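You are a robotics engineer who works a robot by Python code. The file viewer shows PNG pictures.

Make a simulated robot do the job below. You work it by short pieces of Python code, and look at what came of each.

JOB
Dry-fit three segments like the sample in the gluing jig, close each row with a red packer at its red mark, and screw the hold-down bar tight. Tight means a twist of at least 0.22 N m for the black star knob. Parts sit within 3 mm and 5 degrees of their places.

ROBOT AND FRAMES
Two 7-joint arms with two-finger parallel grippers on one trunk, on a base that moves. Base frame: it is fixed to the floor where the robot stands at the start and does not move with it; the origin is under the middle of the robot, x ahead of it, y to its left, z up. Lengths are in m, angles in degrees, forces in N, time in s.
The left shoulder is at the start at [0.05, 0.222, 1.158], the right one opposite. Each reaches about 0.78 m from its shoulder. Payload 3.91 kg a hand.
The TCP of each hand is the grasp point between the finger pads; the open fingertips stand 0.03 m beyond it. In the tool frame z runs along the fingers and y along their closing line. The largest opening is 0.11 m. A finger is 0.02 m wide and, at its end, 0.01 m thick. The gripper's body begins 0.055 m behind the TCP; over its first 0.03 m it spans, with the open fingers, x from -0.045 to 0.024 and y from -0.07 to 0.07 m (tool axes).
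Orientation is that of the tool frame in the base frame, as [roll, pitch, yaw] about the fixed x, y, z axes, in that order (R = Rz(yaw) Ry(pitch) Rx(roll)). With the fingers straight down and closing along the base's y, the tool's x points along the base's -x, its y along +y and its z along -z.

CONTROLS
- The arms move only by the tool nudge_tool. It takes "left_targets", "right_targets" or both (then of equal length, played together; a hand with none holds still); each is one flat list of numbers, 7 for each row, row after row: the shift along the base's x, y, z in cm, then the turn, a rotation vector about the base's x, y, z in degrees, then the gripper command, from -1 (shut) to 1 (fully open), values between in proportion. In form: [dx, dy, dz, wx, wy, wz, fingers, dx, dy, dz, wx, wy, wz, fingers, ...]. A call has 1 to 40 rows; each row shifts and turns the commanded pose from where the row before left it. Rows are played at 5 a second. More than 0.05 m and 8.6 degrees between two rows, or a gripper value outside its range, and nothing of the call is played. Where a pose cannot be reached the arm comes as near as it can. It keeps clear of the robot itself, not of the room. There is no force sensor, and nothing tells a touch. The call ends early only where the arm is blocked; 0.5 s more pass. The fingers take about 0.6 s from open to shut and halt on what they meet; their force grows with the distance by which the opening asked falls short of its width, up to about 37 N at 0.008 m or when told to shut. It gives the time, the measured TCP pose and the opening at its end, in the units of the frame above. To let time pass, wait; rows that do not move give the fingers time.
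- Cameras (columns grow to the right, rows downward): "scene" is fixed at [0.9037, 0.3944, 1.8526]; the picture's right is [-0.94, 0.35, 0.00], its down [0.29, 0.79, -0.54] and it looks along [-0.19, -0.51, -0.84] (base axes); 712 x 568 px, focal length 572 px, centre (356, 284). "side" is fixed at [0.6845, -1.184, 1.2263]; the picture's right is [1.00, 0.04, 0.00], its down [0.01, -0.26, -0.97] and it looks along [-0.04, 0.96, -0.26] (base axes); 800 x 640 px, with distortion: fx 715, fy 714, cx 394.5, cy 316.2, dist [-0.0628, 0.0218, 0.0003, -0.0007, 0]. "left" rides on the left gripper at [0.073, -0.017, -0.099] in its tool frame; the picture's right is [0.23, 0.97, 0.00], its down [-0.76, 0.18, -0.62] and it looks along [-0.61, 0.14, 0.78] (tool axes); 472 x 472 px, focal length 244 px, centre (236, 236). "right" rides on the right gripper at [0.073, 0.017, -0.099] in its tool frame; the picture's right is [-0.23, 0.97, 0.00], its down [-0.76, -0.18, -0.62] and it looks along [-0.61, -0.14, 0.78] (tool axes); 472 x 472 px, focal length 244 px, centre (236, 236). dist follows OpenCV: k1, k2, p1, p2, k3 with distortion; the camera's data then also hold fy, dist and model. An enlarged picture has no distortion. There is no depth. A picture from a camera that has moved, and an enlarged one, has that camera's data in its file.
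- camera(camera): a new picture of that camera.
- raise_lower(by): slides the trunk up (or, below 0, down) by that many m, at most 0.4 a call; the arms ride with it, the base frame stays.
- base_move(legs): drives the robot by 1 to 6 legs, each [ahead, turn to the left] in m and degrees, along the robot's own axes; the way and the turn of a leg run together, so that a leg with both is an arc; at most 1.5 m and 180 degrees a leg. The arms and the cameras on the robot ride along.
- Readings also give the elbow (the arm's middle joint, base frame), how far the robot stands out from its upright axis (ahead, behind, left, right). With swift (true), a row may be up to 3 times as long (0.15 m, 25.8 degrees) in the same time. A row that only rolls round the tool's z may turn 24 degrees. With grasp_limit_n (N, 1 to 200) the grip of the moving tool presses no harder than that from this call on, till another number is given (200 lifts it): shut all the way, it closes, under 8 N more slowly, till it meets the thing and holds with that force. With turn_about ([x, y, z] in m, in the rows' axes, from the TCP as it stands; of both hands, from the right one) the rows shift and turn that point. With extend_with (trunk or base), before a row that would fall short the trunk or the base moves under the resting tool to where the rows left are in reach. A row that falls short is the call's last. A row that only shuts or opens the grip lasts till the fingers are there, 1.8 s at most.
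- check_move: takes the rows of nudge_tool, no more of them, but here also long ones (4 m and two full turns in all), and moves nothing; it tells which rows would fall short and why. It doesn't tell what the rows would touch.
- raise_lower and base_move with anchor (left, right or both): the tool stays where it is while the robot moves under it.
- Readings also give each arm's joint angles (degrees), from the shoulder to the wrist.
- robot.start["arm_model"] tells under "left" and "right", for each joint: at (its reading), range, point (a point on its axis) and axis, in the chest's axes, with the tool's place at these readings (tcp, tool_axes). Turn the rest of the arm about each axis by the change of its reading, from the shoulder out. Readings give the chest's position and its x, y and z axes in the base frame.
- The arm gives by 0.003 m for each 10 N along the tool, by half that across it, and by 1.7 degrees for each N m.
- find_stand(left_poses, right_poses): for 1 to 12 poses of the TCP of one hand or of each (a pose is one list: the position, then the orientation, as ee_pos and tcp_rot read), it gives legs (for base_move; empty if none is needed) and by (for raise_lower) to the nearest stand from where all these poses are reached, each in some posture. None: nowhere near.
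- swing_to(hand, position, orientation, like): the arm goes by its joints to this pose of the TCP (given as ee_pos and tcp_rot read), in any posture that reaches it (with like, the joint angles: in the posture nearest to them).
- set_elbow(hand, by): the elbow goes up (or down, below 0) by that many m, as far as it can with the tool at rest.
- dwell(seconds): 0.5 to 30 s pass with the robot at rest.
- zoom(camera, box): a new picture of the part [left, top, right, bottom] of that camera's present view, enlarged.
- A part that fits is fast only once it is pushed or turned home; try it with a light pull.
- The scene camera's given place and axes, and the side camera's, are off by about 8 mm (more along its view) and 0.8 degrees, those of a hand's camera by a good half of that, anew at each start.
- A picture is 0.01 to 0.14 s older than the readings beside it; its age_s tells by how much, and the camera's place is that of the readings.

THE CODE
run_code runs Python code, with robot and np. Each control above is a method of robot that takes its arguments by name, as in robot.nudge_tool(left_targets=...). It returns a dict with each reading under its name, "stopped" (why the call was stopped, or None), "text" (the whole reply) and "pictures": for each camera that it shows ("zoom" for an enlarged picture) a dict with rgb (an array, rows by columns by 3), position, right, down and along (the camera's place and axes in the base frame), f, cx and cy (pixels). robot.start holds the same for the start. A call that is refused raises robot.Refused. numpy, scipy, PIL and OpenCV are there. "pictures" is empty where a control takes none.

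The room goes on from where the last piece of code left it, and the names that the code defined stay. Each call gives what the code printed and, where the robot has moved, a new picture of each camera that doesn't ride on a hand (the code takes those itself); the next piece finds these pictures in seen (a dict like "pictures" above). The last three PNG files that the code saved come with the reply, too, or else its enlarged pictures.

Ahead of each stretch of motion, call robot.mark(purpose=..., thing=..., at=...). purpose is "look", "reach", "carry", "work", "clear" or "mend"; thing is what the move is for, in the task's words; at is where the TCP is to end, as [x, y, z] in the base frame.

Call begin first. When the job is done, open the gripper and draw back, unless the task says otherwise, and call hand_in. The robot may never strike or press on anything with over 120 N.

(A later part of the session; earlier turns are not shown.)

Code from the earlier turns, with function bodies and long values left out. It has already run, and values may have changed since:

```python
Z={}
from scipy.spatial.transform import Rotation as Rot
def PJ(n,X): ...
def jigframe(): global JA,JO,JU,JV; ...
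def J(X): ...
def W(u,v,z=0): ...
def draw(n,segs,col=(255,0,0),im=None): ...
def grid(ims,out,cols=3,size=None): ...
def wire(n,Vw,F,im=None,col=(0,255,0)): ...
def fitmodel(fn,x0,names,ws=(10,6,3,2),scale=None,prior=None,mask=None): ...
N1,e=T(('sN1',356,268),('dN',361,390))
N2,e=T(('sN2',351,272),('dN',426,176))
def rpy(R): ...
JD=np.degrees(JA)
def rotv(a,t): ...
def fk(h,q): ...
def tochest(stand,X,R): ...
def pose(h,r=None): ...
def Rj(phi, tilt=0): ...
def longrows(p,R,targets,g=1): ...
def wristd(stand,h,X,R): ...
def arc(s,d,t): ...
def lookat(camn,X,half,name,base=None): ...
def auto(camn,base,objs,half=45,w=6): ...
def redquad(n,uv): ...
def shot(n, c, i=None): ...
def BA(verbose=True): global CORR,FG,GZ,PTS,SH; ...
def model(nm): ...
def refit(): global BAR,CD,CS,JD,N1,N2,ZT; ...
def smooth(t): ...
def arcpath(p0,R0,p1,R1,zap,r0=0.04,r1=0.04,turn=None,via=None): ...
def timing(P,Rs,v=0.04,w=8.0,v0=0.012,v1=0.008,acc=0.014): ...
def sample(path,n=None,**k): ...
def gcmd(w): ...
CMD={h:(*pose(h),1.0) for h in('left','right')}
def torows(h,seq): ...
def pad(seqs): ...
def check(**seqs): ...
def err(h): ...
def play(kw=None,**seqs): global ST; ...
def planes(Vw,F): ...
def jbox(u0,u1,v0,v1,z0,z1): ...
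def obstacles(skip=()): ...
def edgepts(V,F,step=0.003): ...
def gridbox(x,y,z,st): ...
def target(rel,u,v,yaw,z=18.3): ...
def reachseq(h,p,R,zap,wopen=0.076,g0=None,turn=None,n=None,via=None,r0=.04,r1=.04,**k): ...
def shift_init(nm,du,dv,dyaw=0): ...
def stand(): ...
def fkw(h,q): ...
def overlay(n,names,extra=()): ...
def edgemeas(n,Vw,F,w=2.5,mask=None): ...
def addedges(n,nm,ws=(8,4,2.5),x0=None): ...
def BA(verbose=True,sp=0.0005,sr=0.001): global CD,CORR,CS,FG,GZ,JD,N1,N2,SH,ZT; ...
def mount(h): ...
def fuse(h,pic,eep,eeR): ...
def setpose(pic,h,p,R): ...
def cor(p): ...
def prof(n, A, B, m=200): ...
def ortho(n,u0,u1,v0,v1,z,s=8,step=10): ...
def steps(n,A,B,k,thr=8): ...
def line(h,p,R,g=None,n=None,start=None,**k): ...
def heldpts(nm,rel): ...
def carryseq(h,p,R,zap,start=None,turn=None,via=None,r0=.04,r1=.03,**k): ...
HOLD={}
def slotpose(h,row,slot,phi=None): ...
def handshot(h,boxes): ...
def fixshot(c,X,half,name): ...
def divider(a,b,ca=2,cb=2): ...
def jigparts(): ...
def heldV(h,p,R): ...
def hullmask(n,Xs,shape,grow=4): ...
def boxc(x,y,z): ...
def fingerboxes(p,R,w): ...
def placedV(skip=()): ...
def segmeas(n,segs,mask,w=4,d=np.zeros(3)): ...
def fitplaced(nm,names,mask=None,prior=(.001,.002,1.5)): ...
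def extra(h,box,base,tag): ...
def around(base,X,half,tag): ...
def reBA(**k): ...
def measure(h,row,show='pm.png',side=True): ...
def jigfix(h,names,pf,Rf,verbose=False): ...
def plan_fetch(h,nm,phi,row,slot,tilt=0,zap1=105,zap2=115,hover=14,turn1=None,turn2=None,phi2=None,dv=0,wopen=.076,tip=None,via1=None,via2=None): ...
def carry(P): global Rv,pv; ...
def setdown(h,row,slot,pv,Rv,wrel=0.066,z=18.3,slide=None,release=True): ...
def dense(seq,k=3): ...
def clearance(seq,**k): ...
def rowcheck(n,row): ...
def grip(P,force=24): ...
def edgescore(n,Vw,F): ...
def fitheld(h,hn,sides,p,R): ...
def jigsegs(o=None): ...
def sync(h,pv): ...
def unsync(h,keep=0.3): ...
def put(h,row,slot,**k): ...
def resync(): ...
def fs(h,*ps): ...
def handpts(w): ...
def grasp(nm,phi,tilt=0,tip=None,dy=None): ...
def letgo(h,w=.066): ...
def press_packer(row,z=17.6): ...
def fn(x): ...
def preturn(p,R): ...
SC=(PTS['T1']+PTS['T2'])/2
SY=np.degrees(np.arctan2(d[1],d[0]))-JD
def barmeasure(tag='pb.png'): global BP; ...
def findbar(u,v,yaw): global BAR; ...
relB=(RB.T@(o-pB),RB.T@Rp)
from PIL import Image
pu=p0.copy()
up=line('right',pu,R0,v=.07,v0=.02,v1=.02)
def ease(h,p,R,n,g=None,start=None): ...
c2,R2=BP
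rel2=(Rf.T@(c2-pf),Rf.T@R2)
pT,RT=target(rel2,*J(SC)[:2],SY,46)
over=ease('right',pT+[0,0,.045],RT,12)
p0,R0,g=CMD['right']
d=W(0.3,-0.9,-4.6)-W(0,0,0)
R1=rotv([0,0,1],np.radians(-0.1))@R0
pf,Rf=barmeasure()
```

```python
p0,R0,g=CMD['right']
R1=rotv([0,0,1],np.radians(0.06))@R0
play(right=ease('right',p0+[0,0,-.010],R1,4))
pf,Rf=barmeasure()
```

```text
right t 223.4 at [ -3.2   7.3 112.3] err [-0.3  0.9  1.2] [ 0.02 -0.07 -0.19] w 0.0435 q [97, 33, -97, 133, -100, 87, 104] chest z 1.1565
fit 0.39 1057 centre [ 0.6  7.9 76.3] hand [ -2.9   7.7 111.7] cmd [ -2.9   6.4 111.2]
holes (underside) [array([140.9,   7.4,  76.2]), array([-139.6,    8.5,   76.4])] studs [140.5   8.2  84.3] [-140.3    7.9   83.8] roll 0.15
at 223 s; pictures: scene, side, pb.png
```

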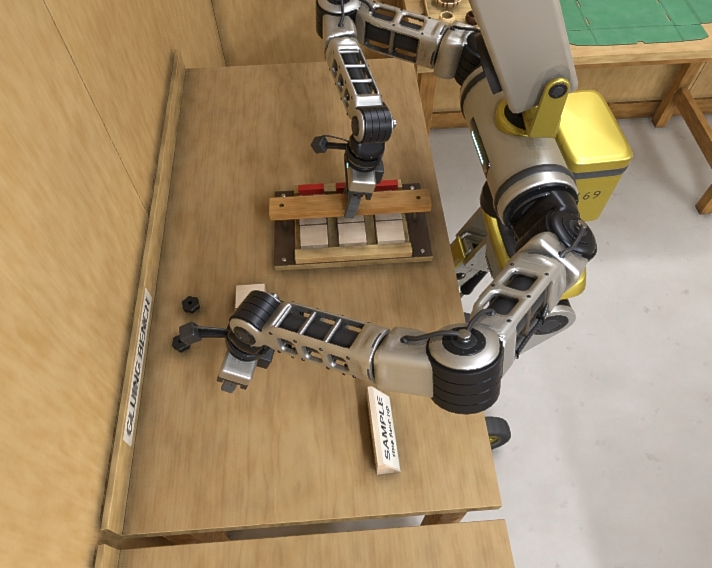

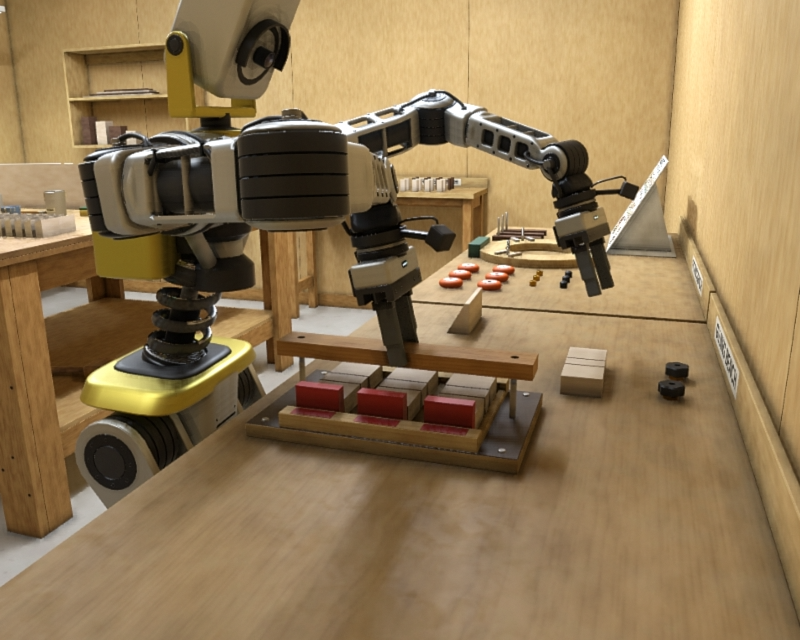

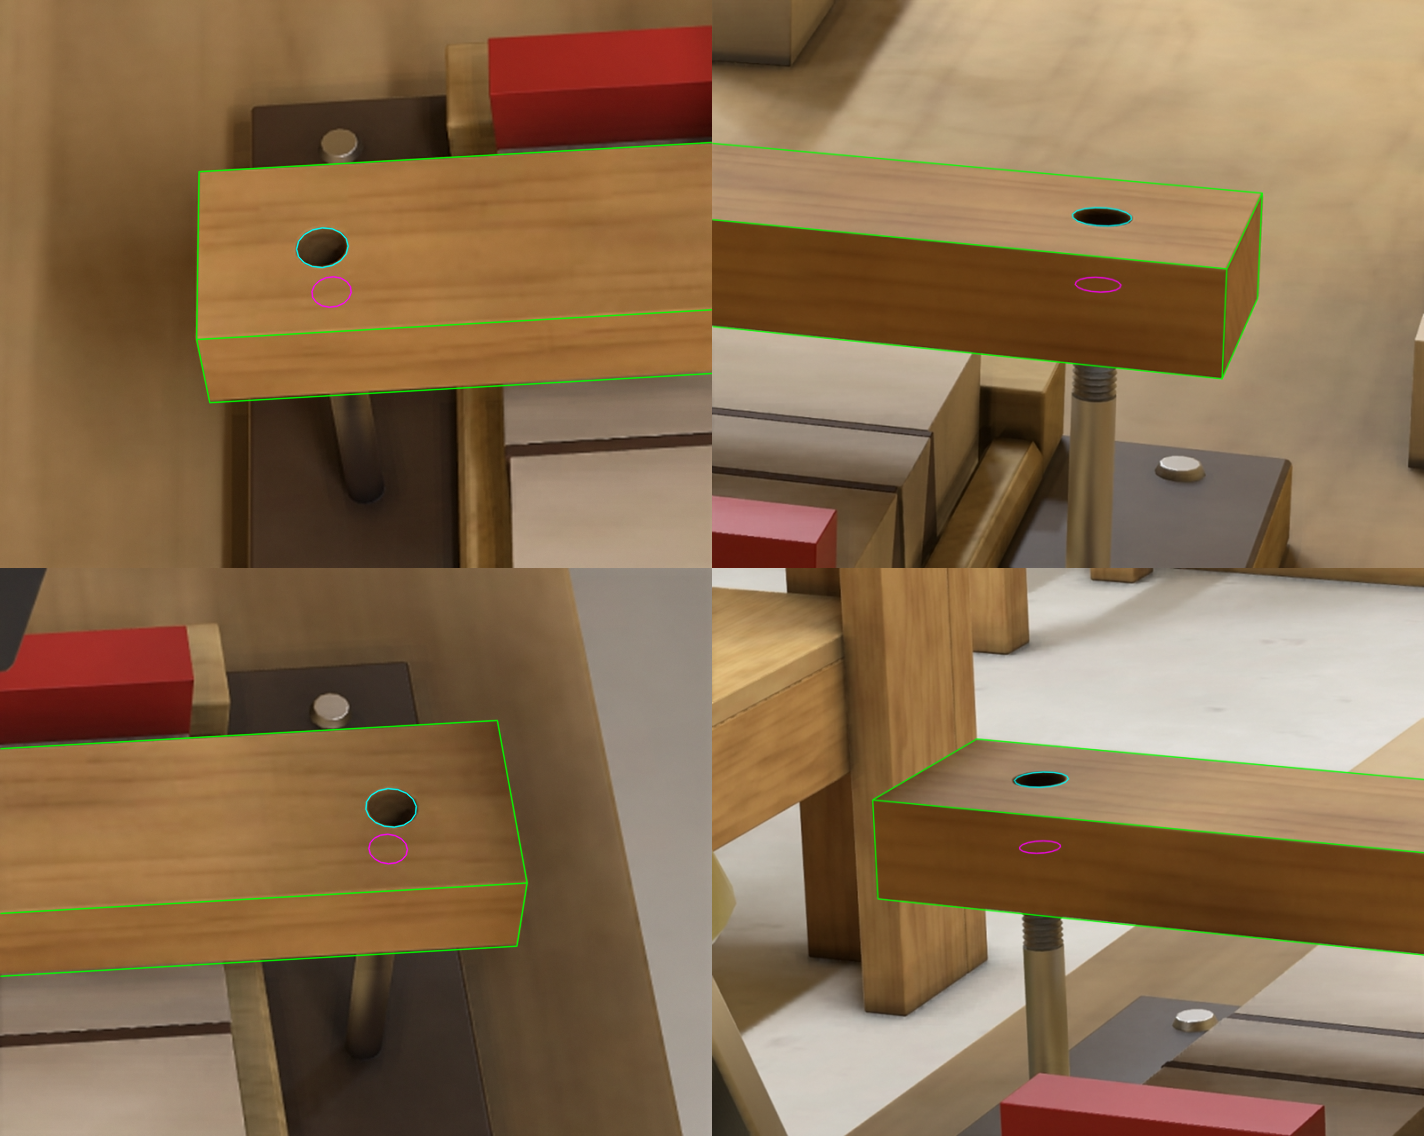

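```python
p0,R0,g=CMD['right']
d=W(-0.2,0.3,-30.6)-W(0,0,0)
play(right=ease('right',p0+d,R0,6))
pf,Rf=barmeasure()
```

```text
right t 224.9 at [-1.8  7.2 88.4] err [1.4 0.5 7.9] [-0.08 -0.57 -0.21] w 0.0435 q [94, 32, -100, 133, -105, 85, 106] chest z 1.1581
fit 0.51 533 centre [ 0.6  9.8 53.4] hand [-2.   7.5 88.7] cmd [-3.1  6.7 80.6]
holes (underside) [array([140.8,   8.7,  58.6]), array([-139.5,   10.9,   48.3])] studs [140.5   8.2  84.3] [-140.3    7.9   83.8] roll 0.87
at 225 s; pictures: scene, side, pb.png
```

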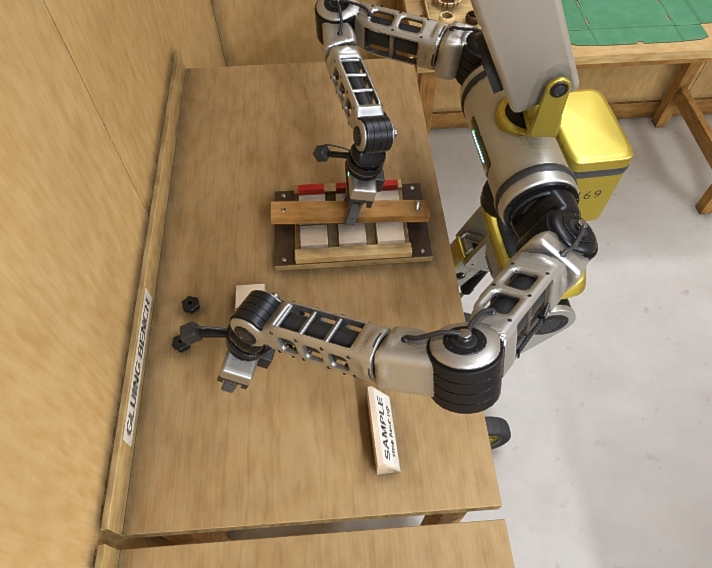

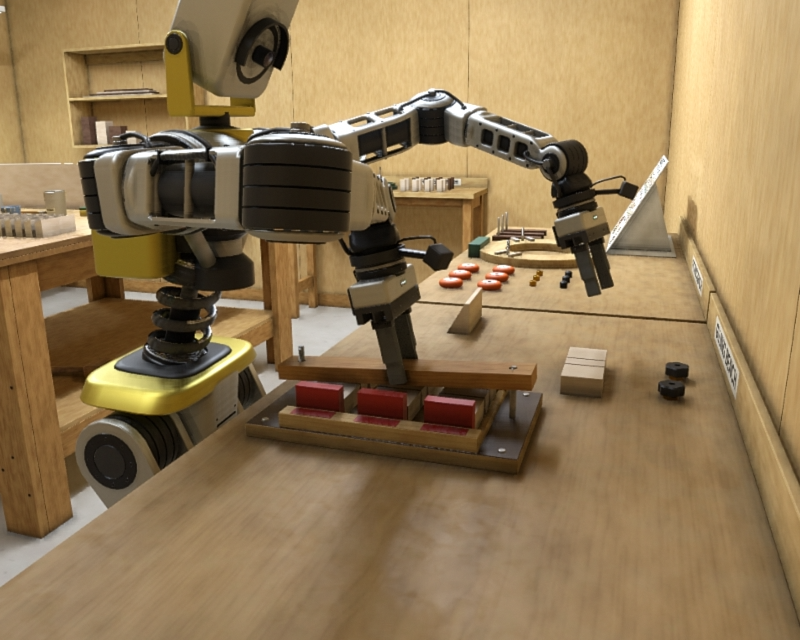

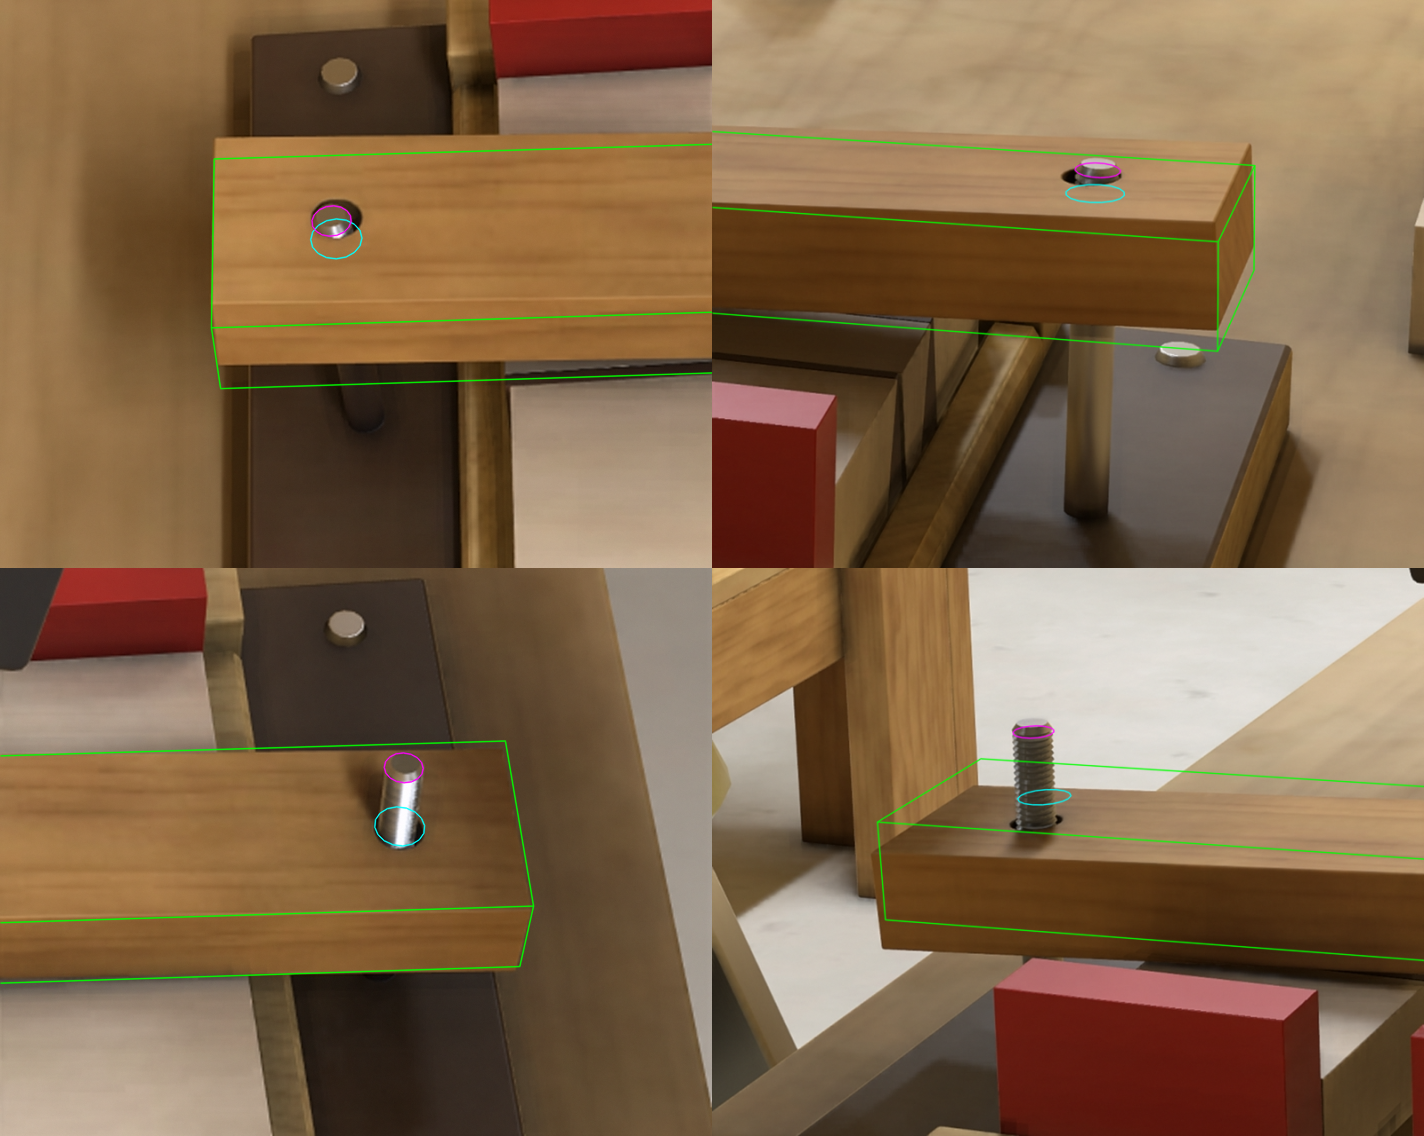

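```python
def barfit(c,Rp,tag='pb.png',ws=(14,9,5,3,2.5)):
    global BP
    V,F=model('H');ns=[]
    for s in(1,-1):
        X=c+Rp@[s*.135,0,.005];ns+=[fixshot('scene',X,28,'bs%d'%s),fixshot('side',X,42,'bd%d'%s)]
    def fn(x): return (V@Rp.T)@Rot.from_rotvec(np.radians(x[3:])).as_matrix().T+c+x[:3],F
    x,r,k=fitmodel(fn,np.zeros(6),ns,ws=ws,scale=[.001]*3+[.3]*3,prior=[.005]*3+[2,2,2])
    R2=Rot.from_rotvec(np.radians(x[3:])).as_matrix()@Rp;c2=c+x[:3];print('fit',r,k,'centre',J(c2))
    hs=[c2+R2@[s*.14025,0,0] for s in(1,-1)];print('holes (underside)',[J(h) for h in hs],'top',[J(h+R2[:,2]*.02) for h in hs],'studs',J(PTS['T2']),J(PTS['T1']),'roll',np.degrees(R2[:,2]@JV).round(2))
    ims=[]
    for n in ns:
        im=wire(n,*fn(x))
        for s in(1,-1):
            ring=[c2+R2@[s*.14025+.0052*np.cos(a),.0052*np.sin(a),.02] for a in np.linspace(0,2*np.pi,17)];im=draw(n,list(zip(ring[:-1],ring[1:])),(0,255,255),im)
        ims.append(im)
    grid(ims,tag,2,(712,568));BP=(c2,R2)
Rp=rotv([0,0,1],np.radians(JD-.2))@rotv([0,1,0],np.radians(-3.9))
barfit(W(0.6,7.8,52.5),Rp)
a=fixshot('scene',PTS['T2'],10,'a');b=fixshot('side',PTS['T2']-[0,0,.012],22,'b')
names,pf,Rf=handshot('right',[[150,0,330,150]])
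grid([Z['a']['rgb'],Z['b']['rgb'],Z[names[0]]['rgb'],Z[names[1]]['rgb']],'q.png',2)
```

```text
fit 0.37 1067 centre [ 0.8  7.8 53.3]
holes (underside) [array([140.8,   6.9,  62.5]), array([-139.1,    8.7,   44. ])] top [array([139.4,   7. ,  82.4]), array([-140.4,    8.7,   64. ])] studs [140.5   8.2  84.3] [-140.3    7.9   83.8] roll 0.15
at 225 s; pictures: pb.png, q.png
```

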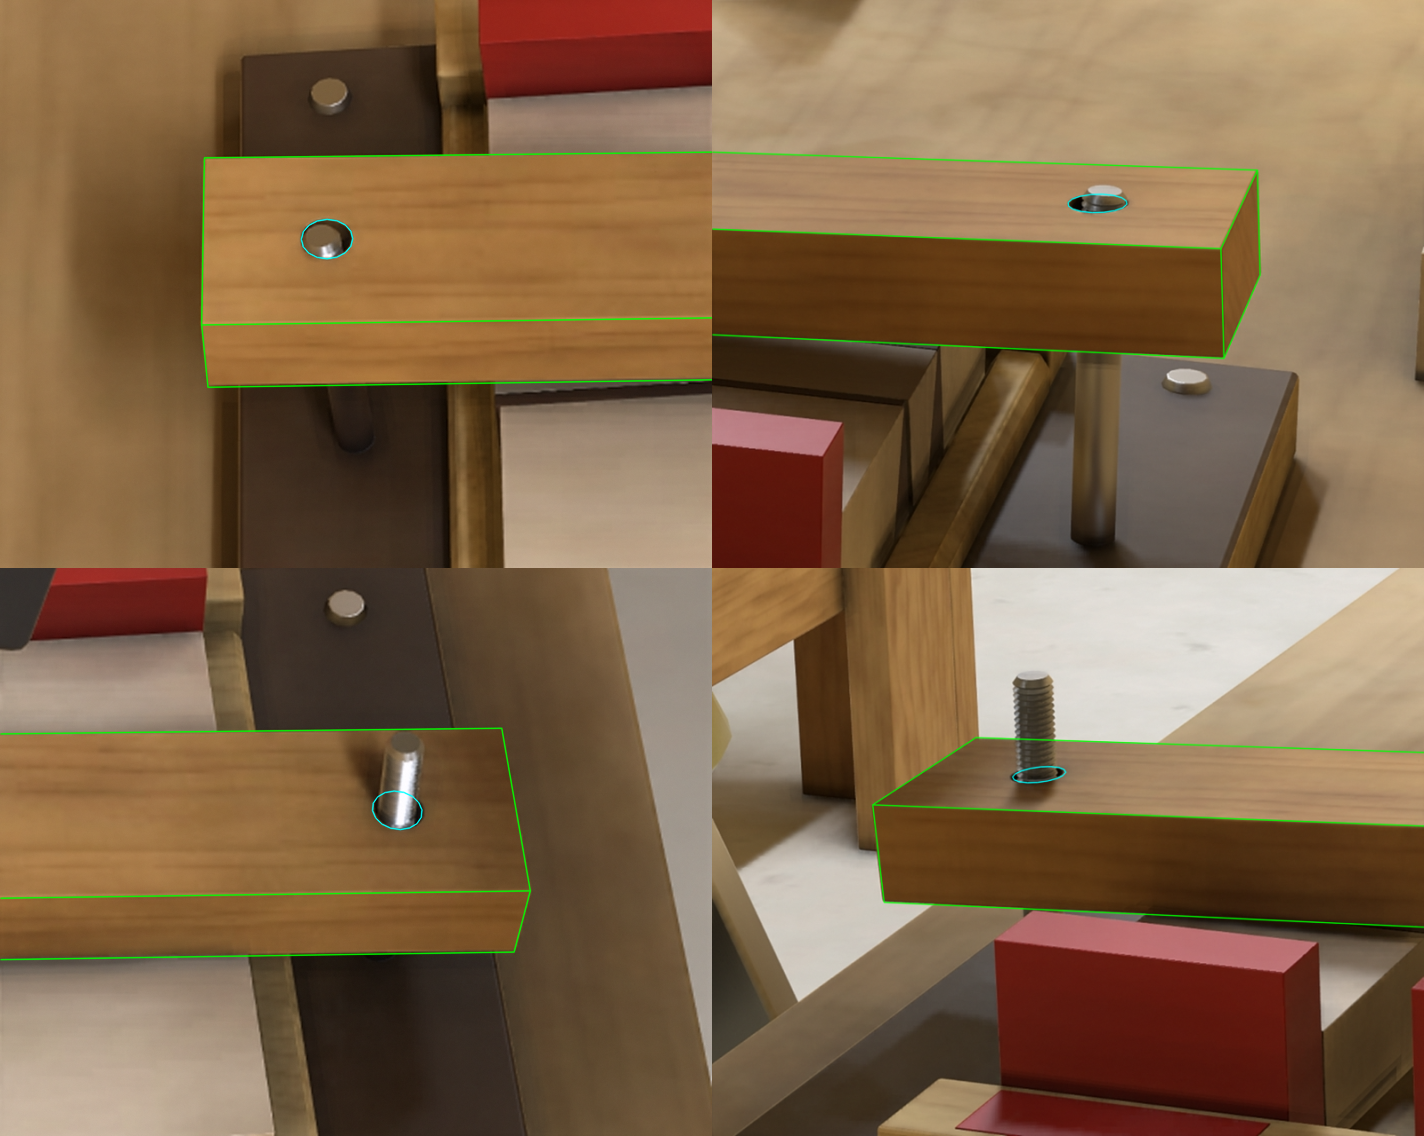

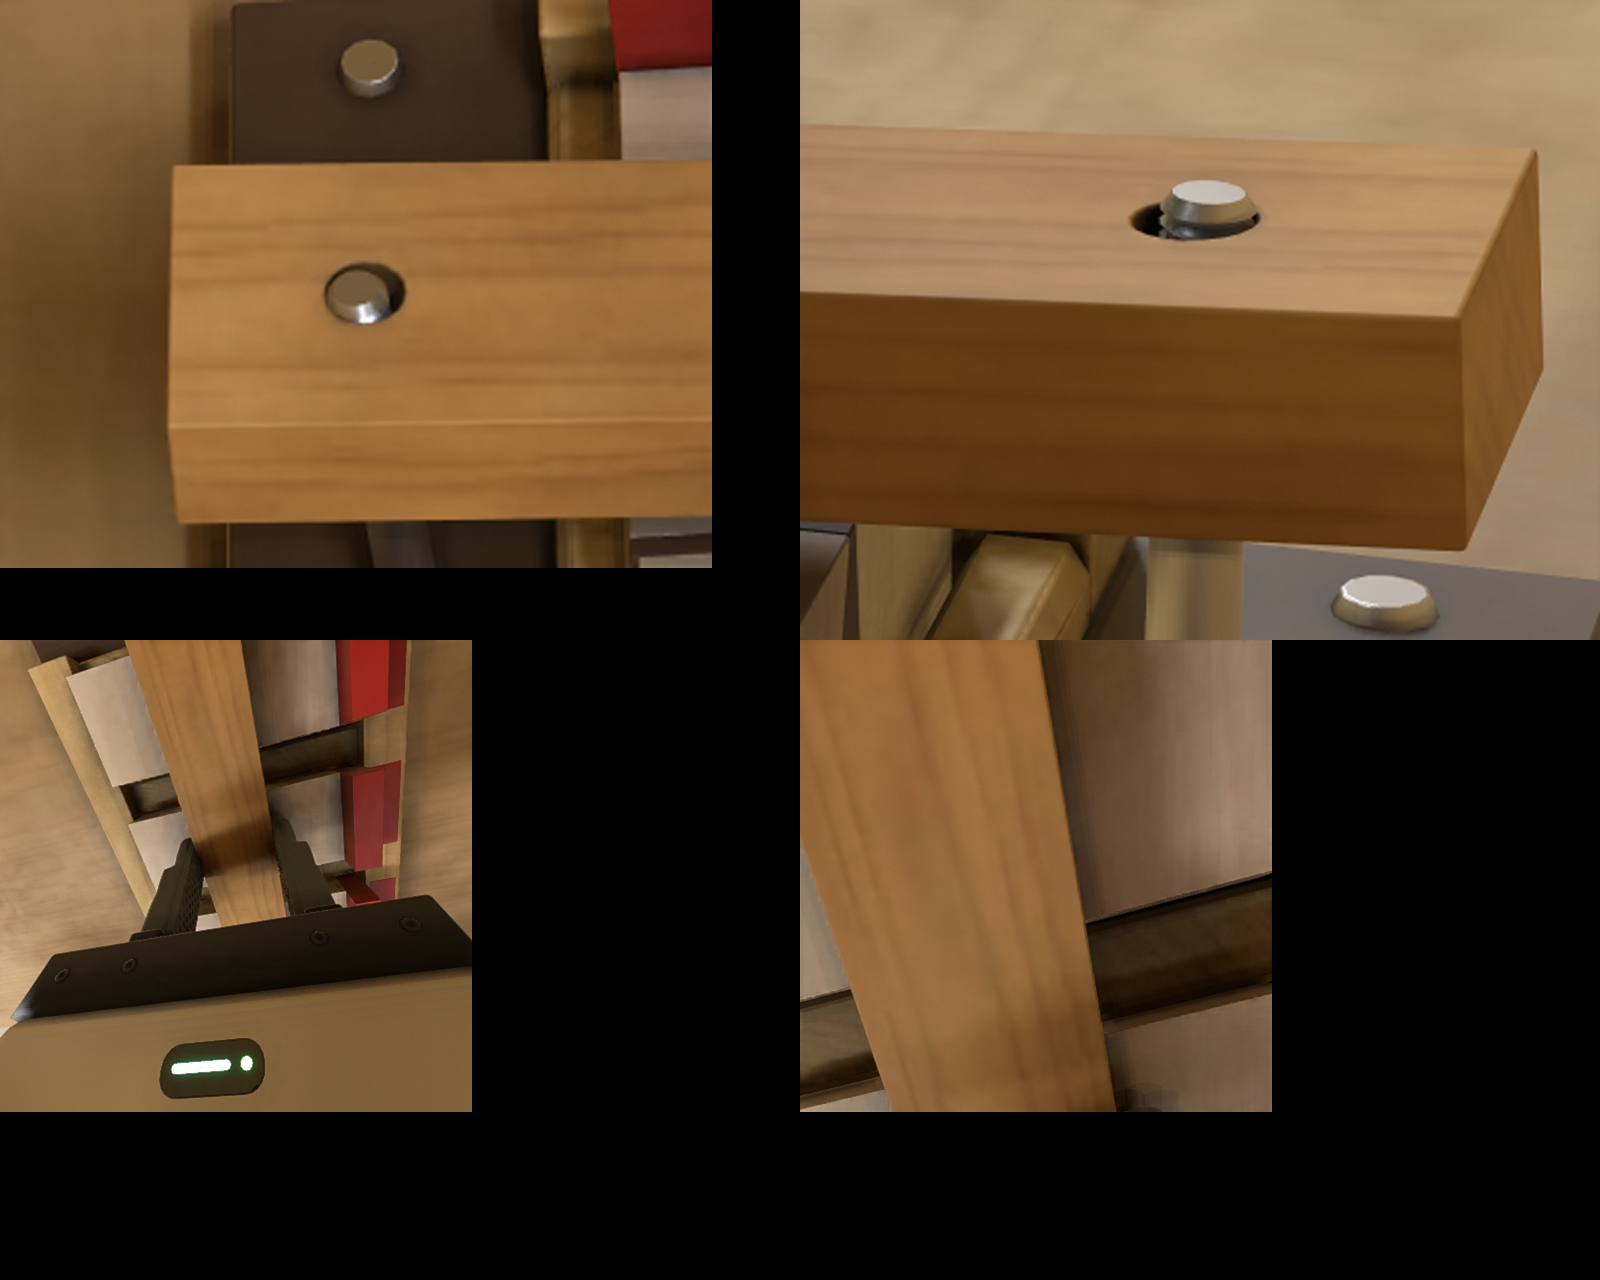

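```python
p0,R0,g=CMD['right']
robot.mark(purpose='mend',thing='hold-down bar',at=(p0).tolist())
d=W(0,0.3,8.8)-W(0,0,0)
R1=rotv([0,0,1],np.radians(0.45))@R0
play(right=[(p0+d*.8,R0,g),(p0+d,R1,g)])
barfit(*BP)
```

```text
right t 225.6 at [-3.6  8.6 88. ] err [-0.5  1.6 -1.3] [-0.17 -0.17 -0.28] w 0.0435 q [94, 32, -100, 132, -104, 85, 105] chest z 1.157
fit 0.33 1066 centre [ 0.7  8.8 53.4]
holes (underside) [array([140.7,   8.5,  61.4]), array([-139.3,    9. ,   45.4])] top [array([139.6,   8.6,  81.4]), array([-140.5,    9.1,   65.4])] studs [140.5   8.2  84.3] [-140.3    7.9   83.8] roll 0.2
at 226 s; pictures: scene, side, pb.png
```

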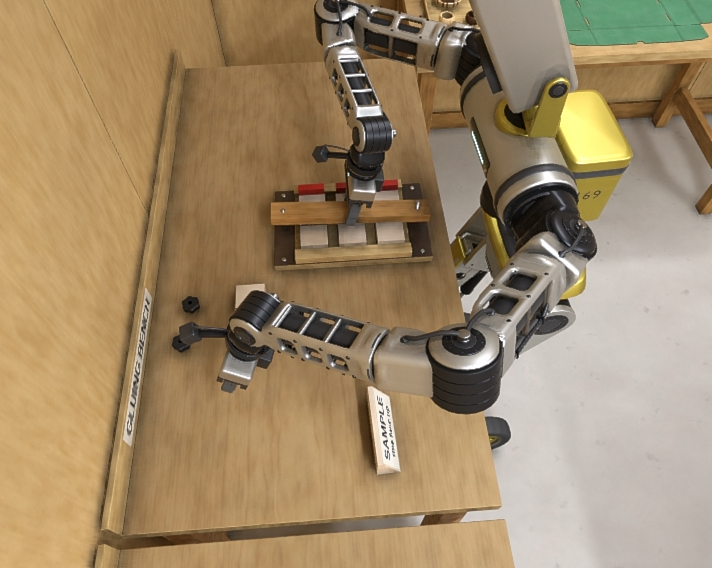

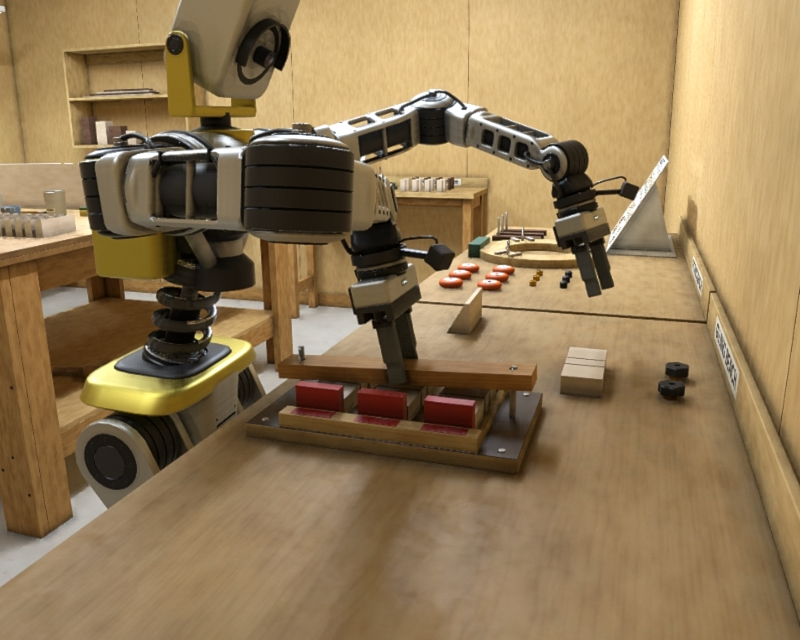

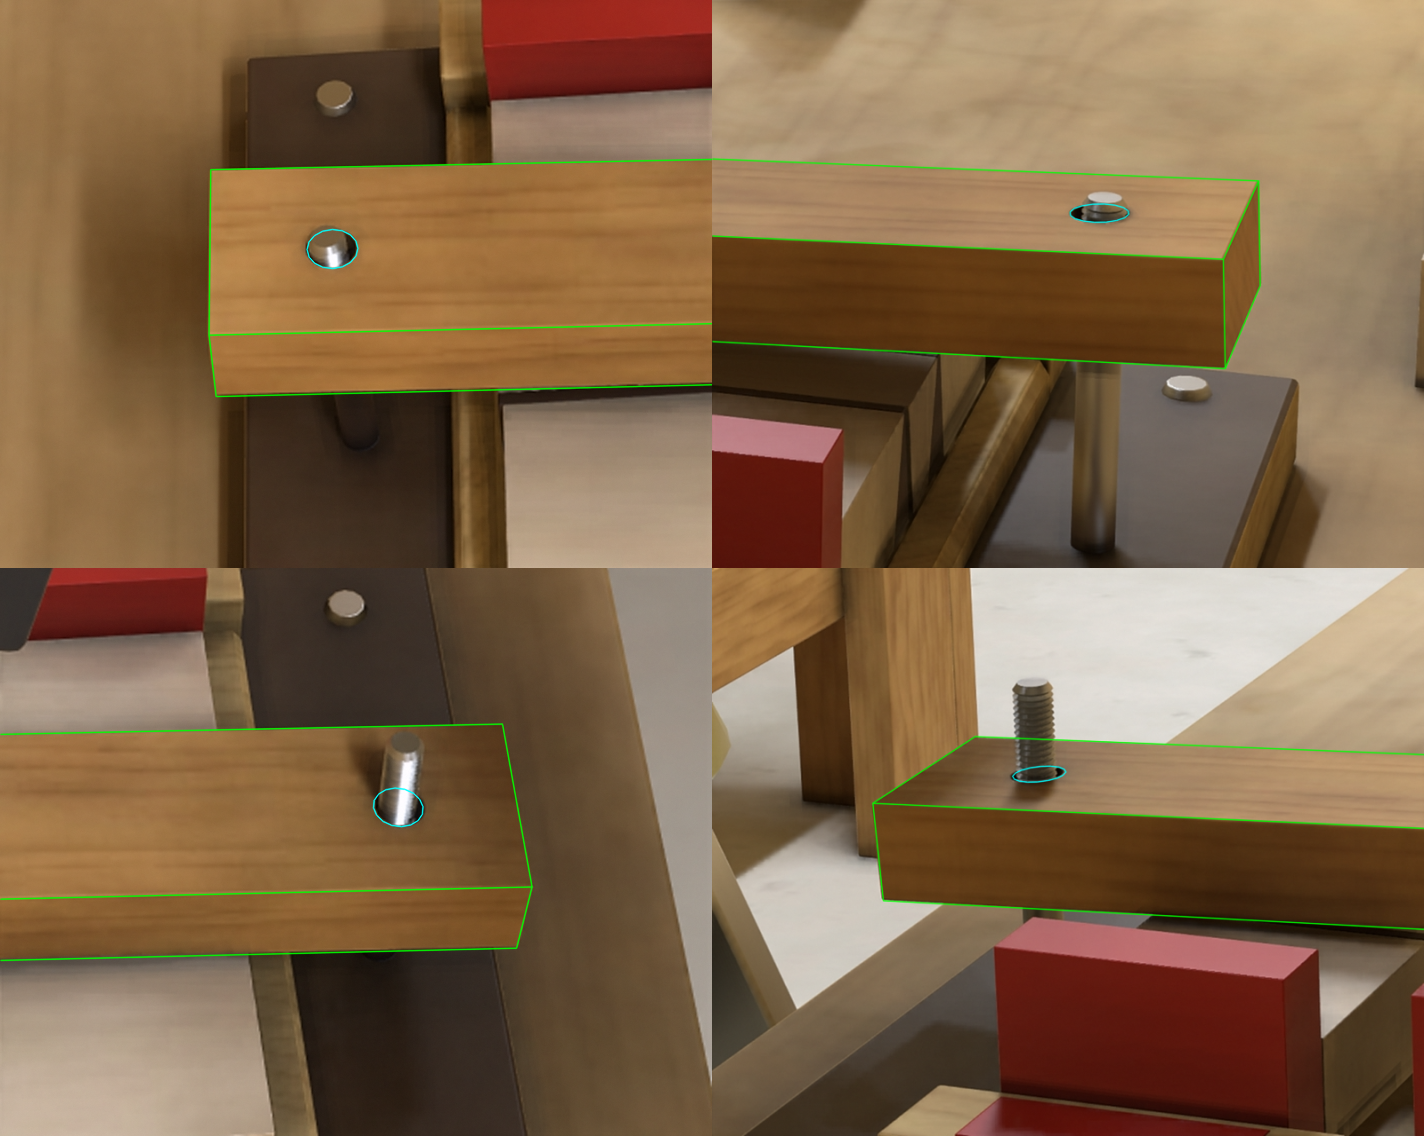

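```python
p0,R0,g=CMD['right'];c2,R2=BP
Rg=rotv([0,0,1],np.radians(JD-0.05))
dR=Rg@R2.T
print(np.degrees(Rot.from_matrix(dR).as_rotvec()))
cg=W(0.3,8.4,46.0)
p1=cg+dR@(p0-c2);R1=dR@R0
print(J(p0),J(p1))
robot.mark(purpose='carry',thing='hold-down bar',at=p1.tolist())
play(right=ease('right',p1,R1,4))
barfit(W(0.2,8.3,46.3),Rg)
```

```text
[1.0905 3.0849 0.063 ]
[-3.1  7.  89.4] [-1.5  6.5 82.1]
right t 226.7 at [-1.8  7.2 81.6] err [-0.3  0.7 -0.5] [-0.1   0.06 -0.18] w 0.0435 q [93, 33, -100, 130, -102, 84, 102] chest z 1.1573
fit 0.45 1068 centre [ 1.   8.  46.2]
holes (underside) [array([141.2,   8.2,  46.3]), array([-139.3,    7.7,   46.2])] top [array([141.2,   8.2,  66.3]), array([-139.3,    7.7,   66.2])] studs [140.5   8.2  84.3] [-140.3    7.9   83.8] roll 0.0
at 227 s; pictures: scene, side, pb.png
```

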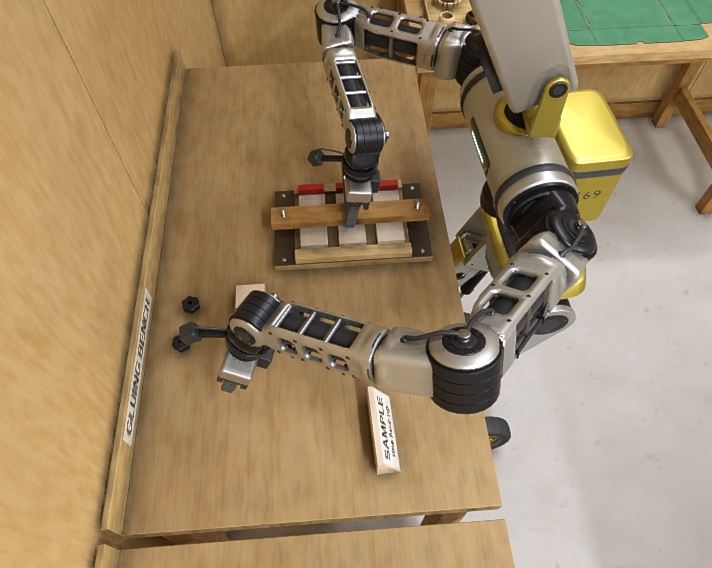

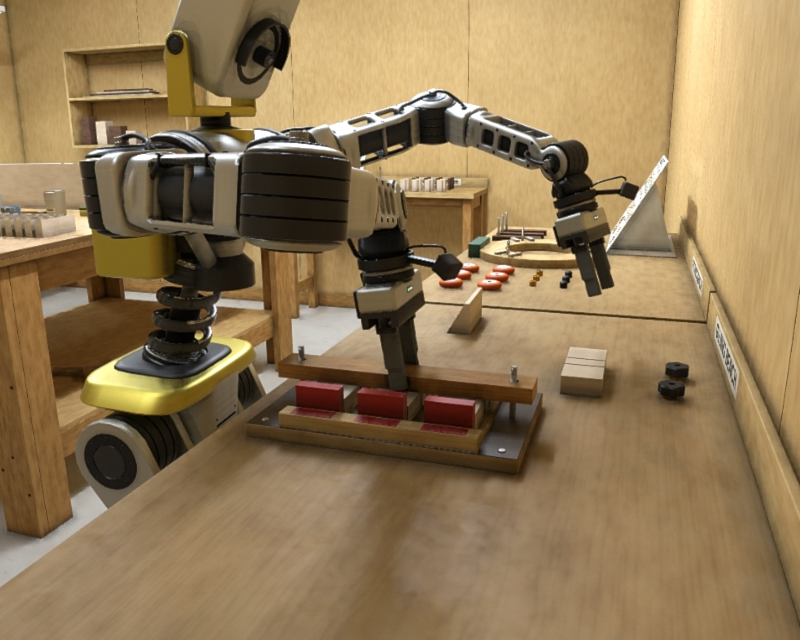

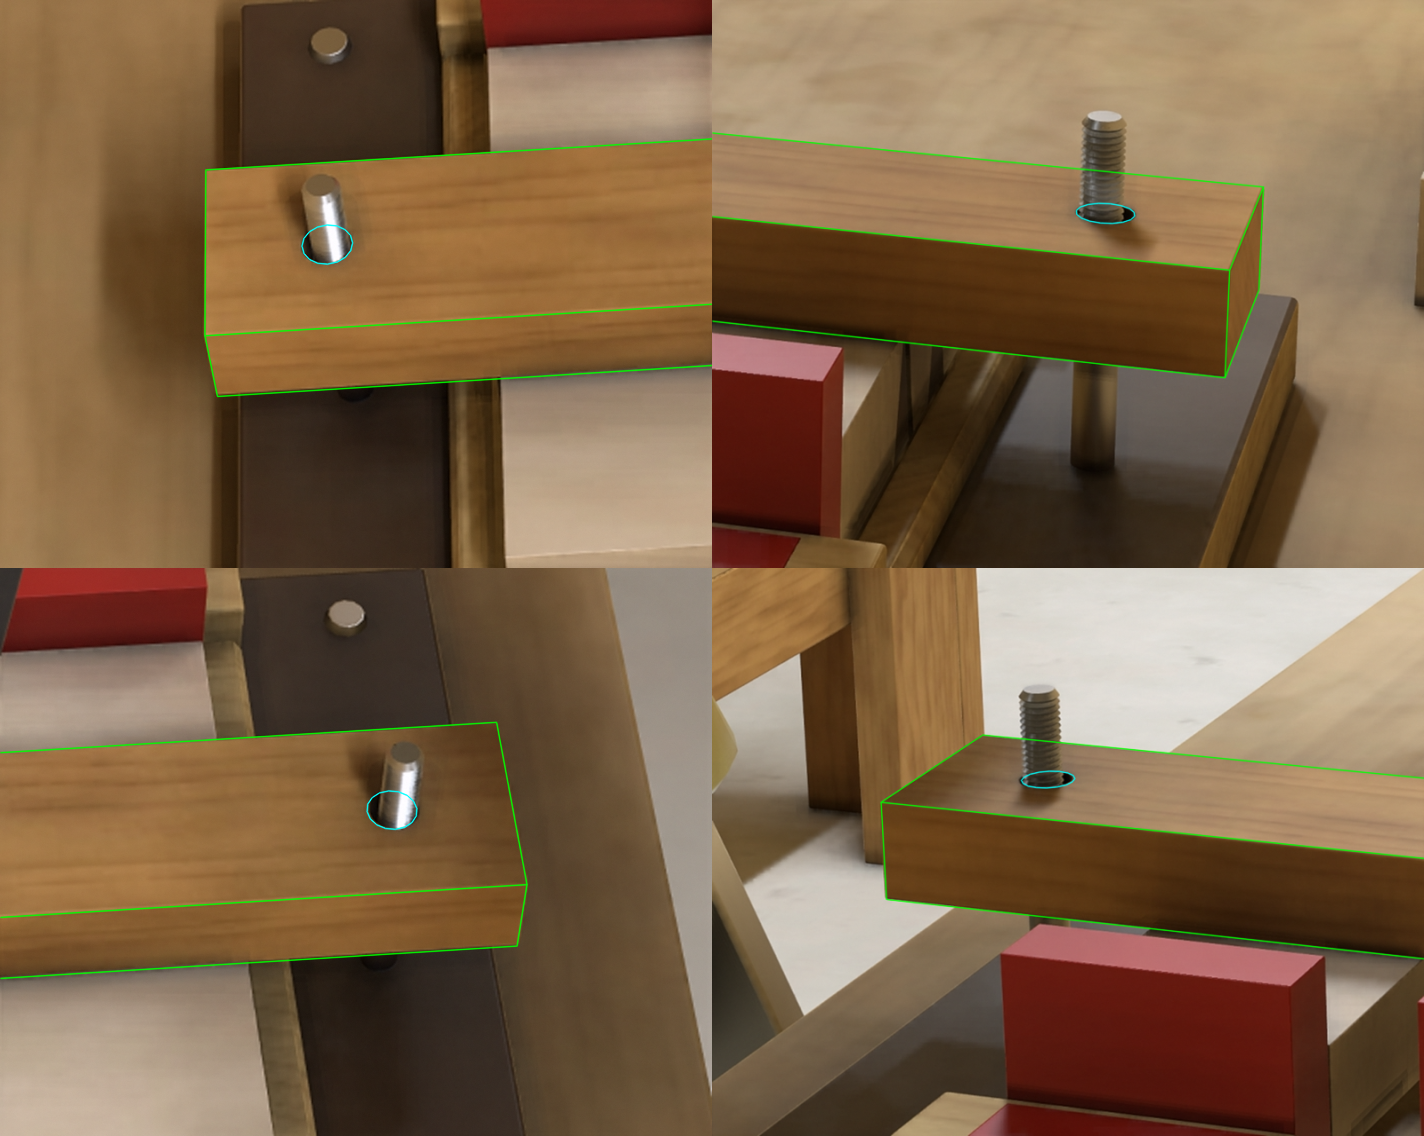

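```python
print(J(N1),J(N2))
for ph1,ph2 in((105,87),(45,87),(-75,-93)):
    ps=[list(map(float,N1+[0,0,.016]))+list(map(float,rpy(Rj(ph1,0)))),list(map(float,N2+[0,0,.016]))+list(map(float,rpy(Rj(ph2,0))))]
    print(robot.find_stand(left_poses=ps)['text'])
```

```text
[331.5 180.2  21. ] [342.3 264.3  21. ]
legs: [[0.0, -63.4], [-0.1677, 0.0], [0.0, -26.6]]
by: -0.1
legs: [[0.0, -63.4], [-0.1677, 0.0], [0.0, -26.6]]
by: -0.1
legs: [[0.0, -63.4], [-0.1677, 0.0], [0.0, -26.6]]
by: -0.1
at 227 s; pictures: scene, side
```

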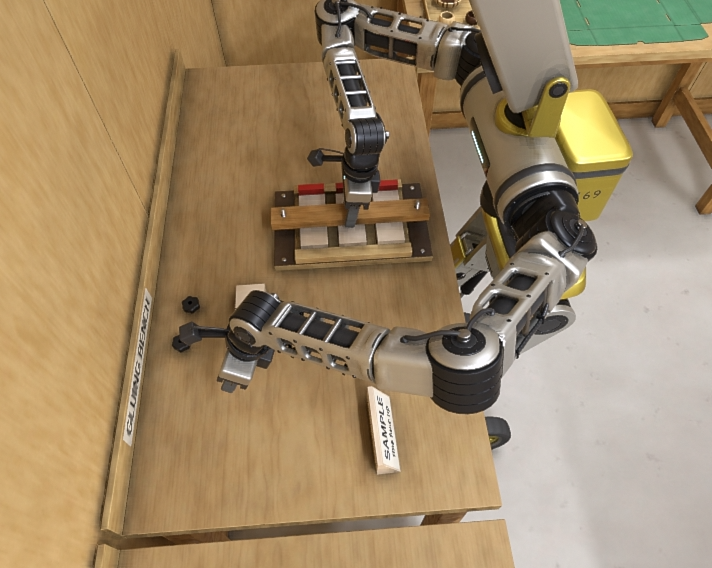

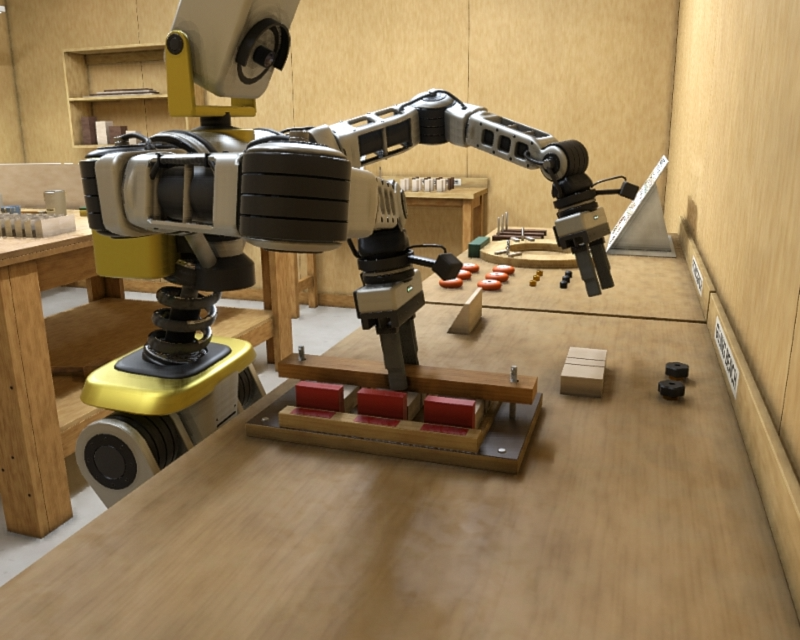

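```python
P=robot.start['pictures']
print(P.keys(), robot.start.get('stands out'))
grid([P[k]['rgb'] for k in P],'st.png',2)
a=robot.zoom(camera='scene',box=[400,180,712,500])['pictures']['zoom']['rgb'];Image.fromarray(a).save('fl.png')
b=robot.zoom(camera='side',box=[0,260,400,580])['pictures']['zoom']['rgb'];Image.fromarray(b).save('fl2.png')
```

```text
dict_keys(['scene', 'right', 'left', 'side']) [0.448, 0.293, 0.304, 0.565]
at 227 s; pictures: st.png, fl.png, fl2.png
```

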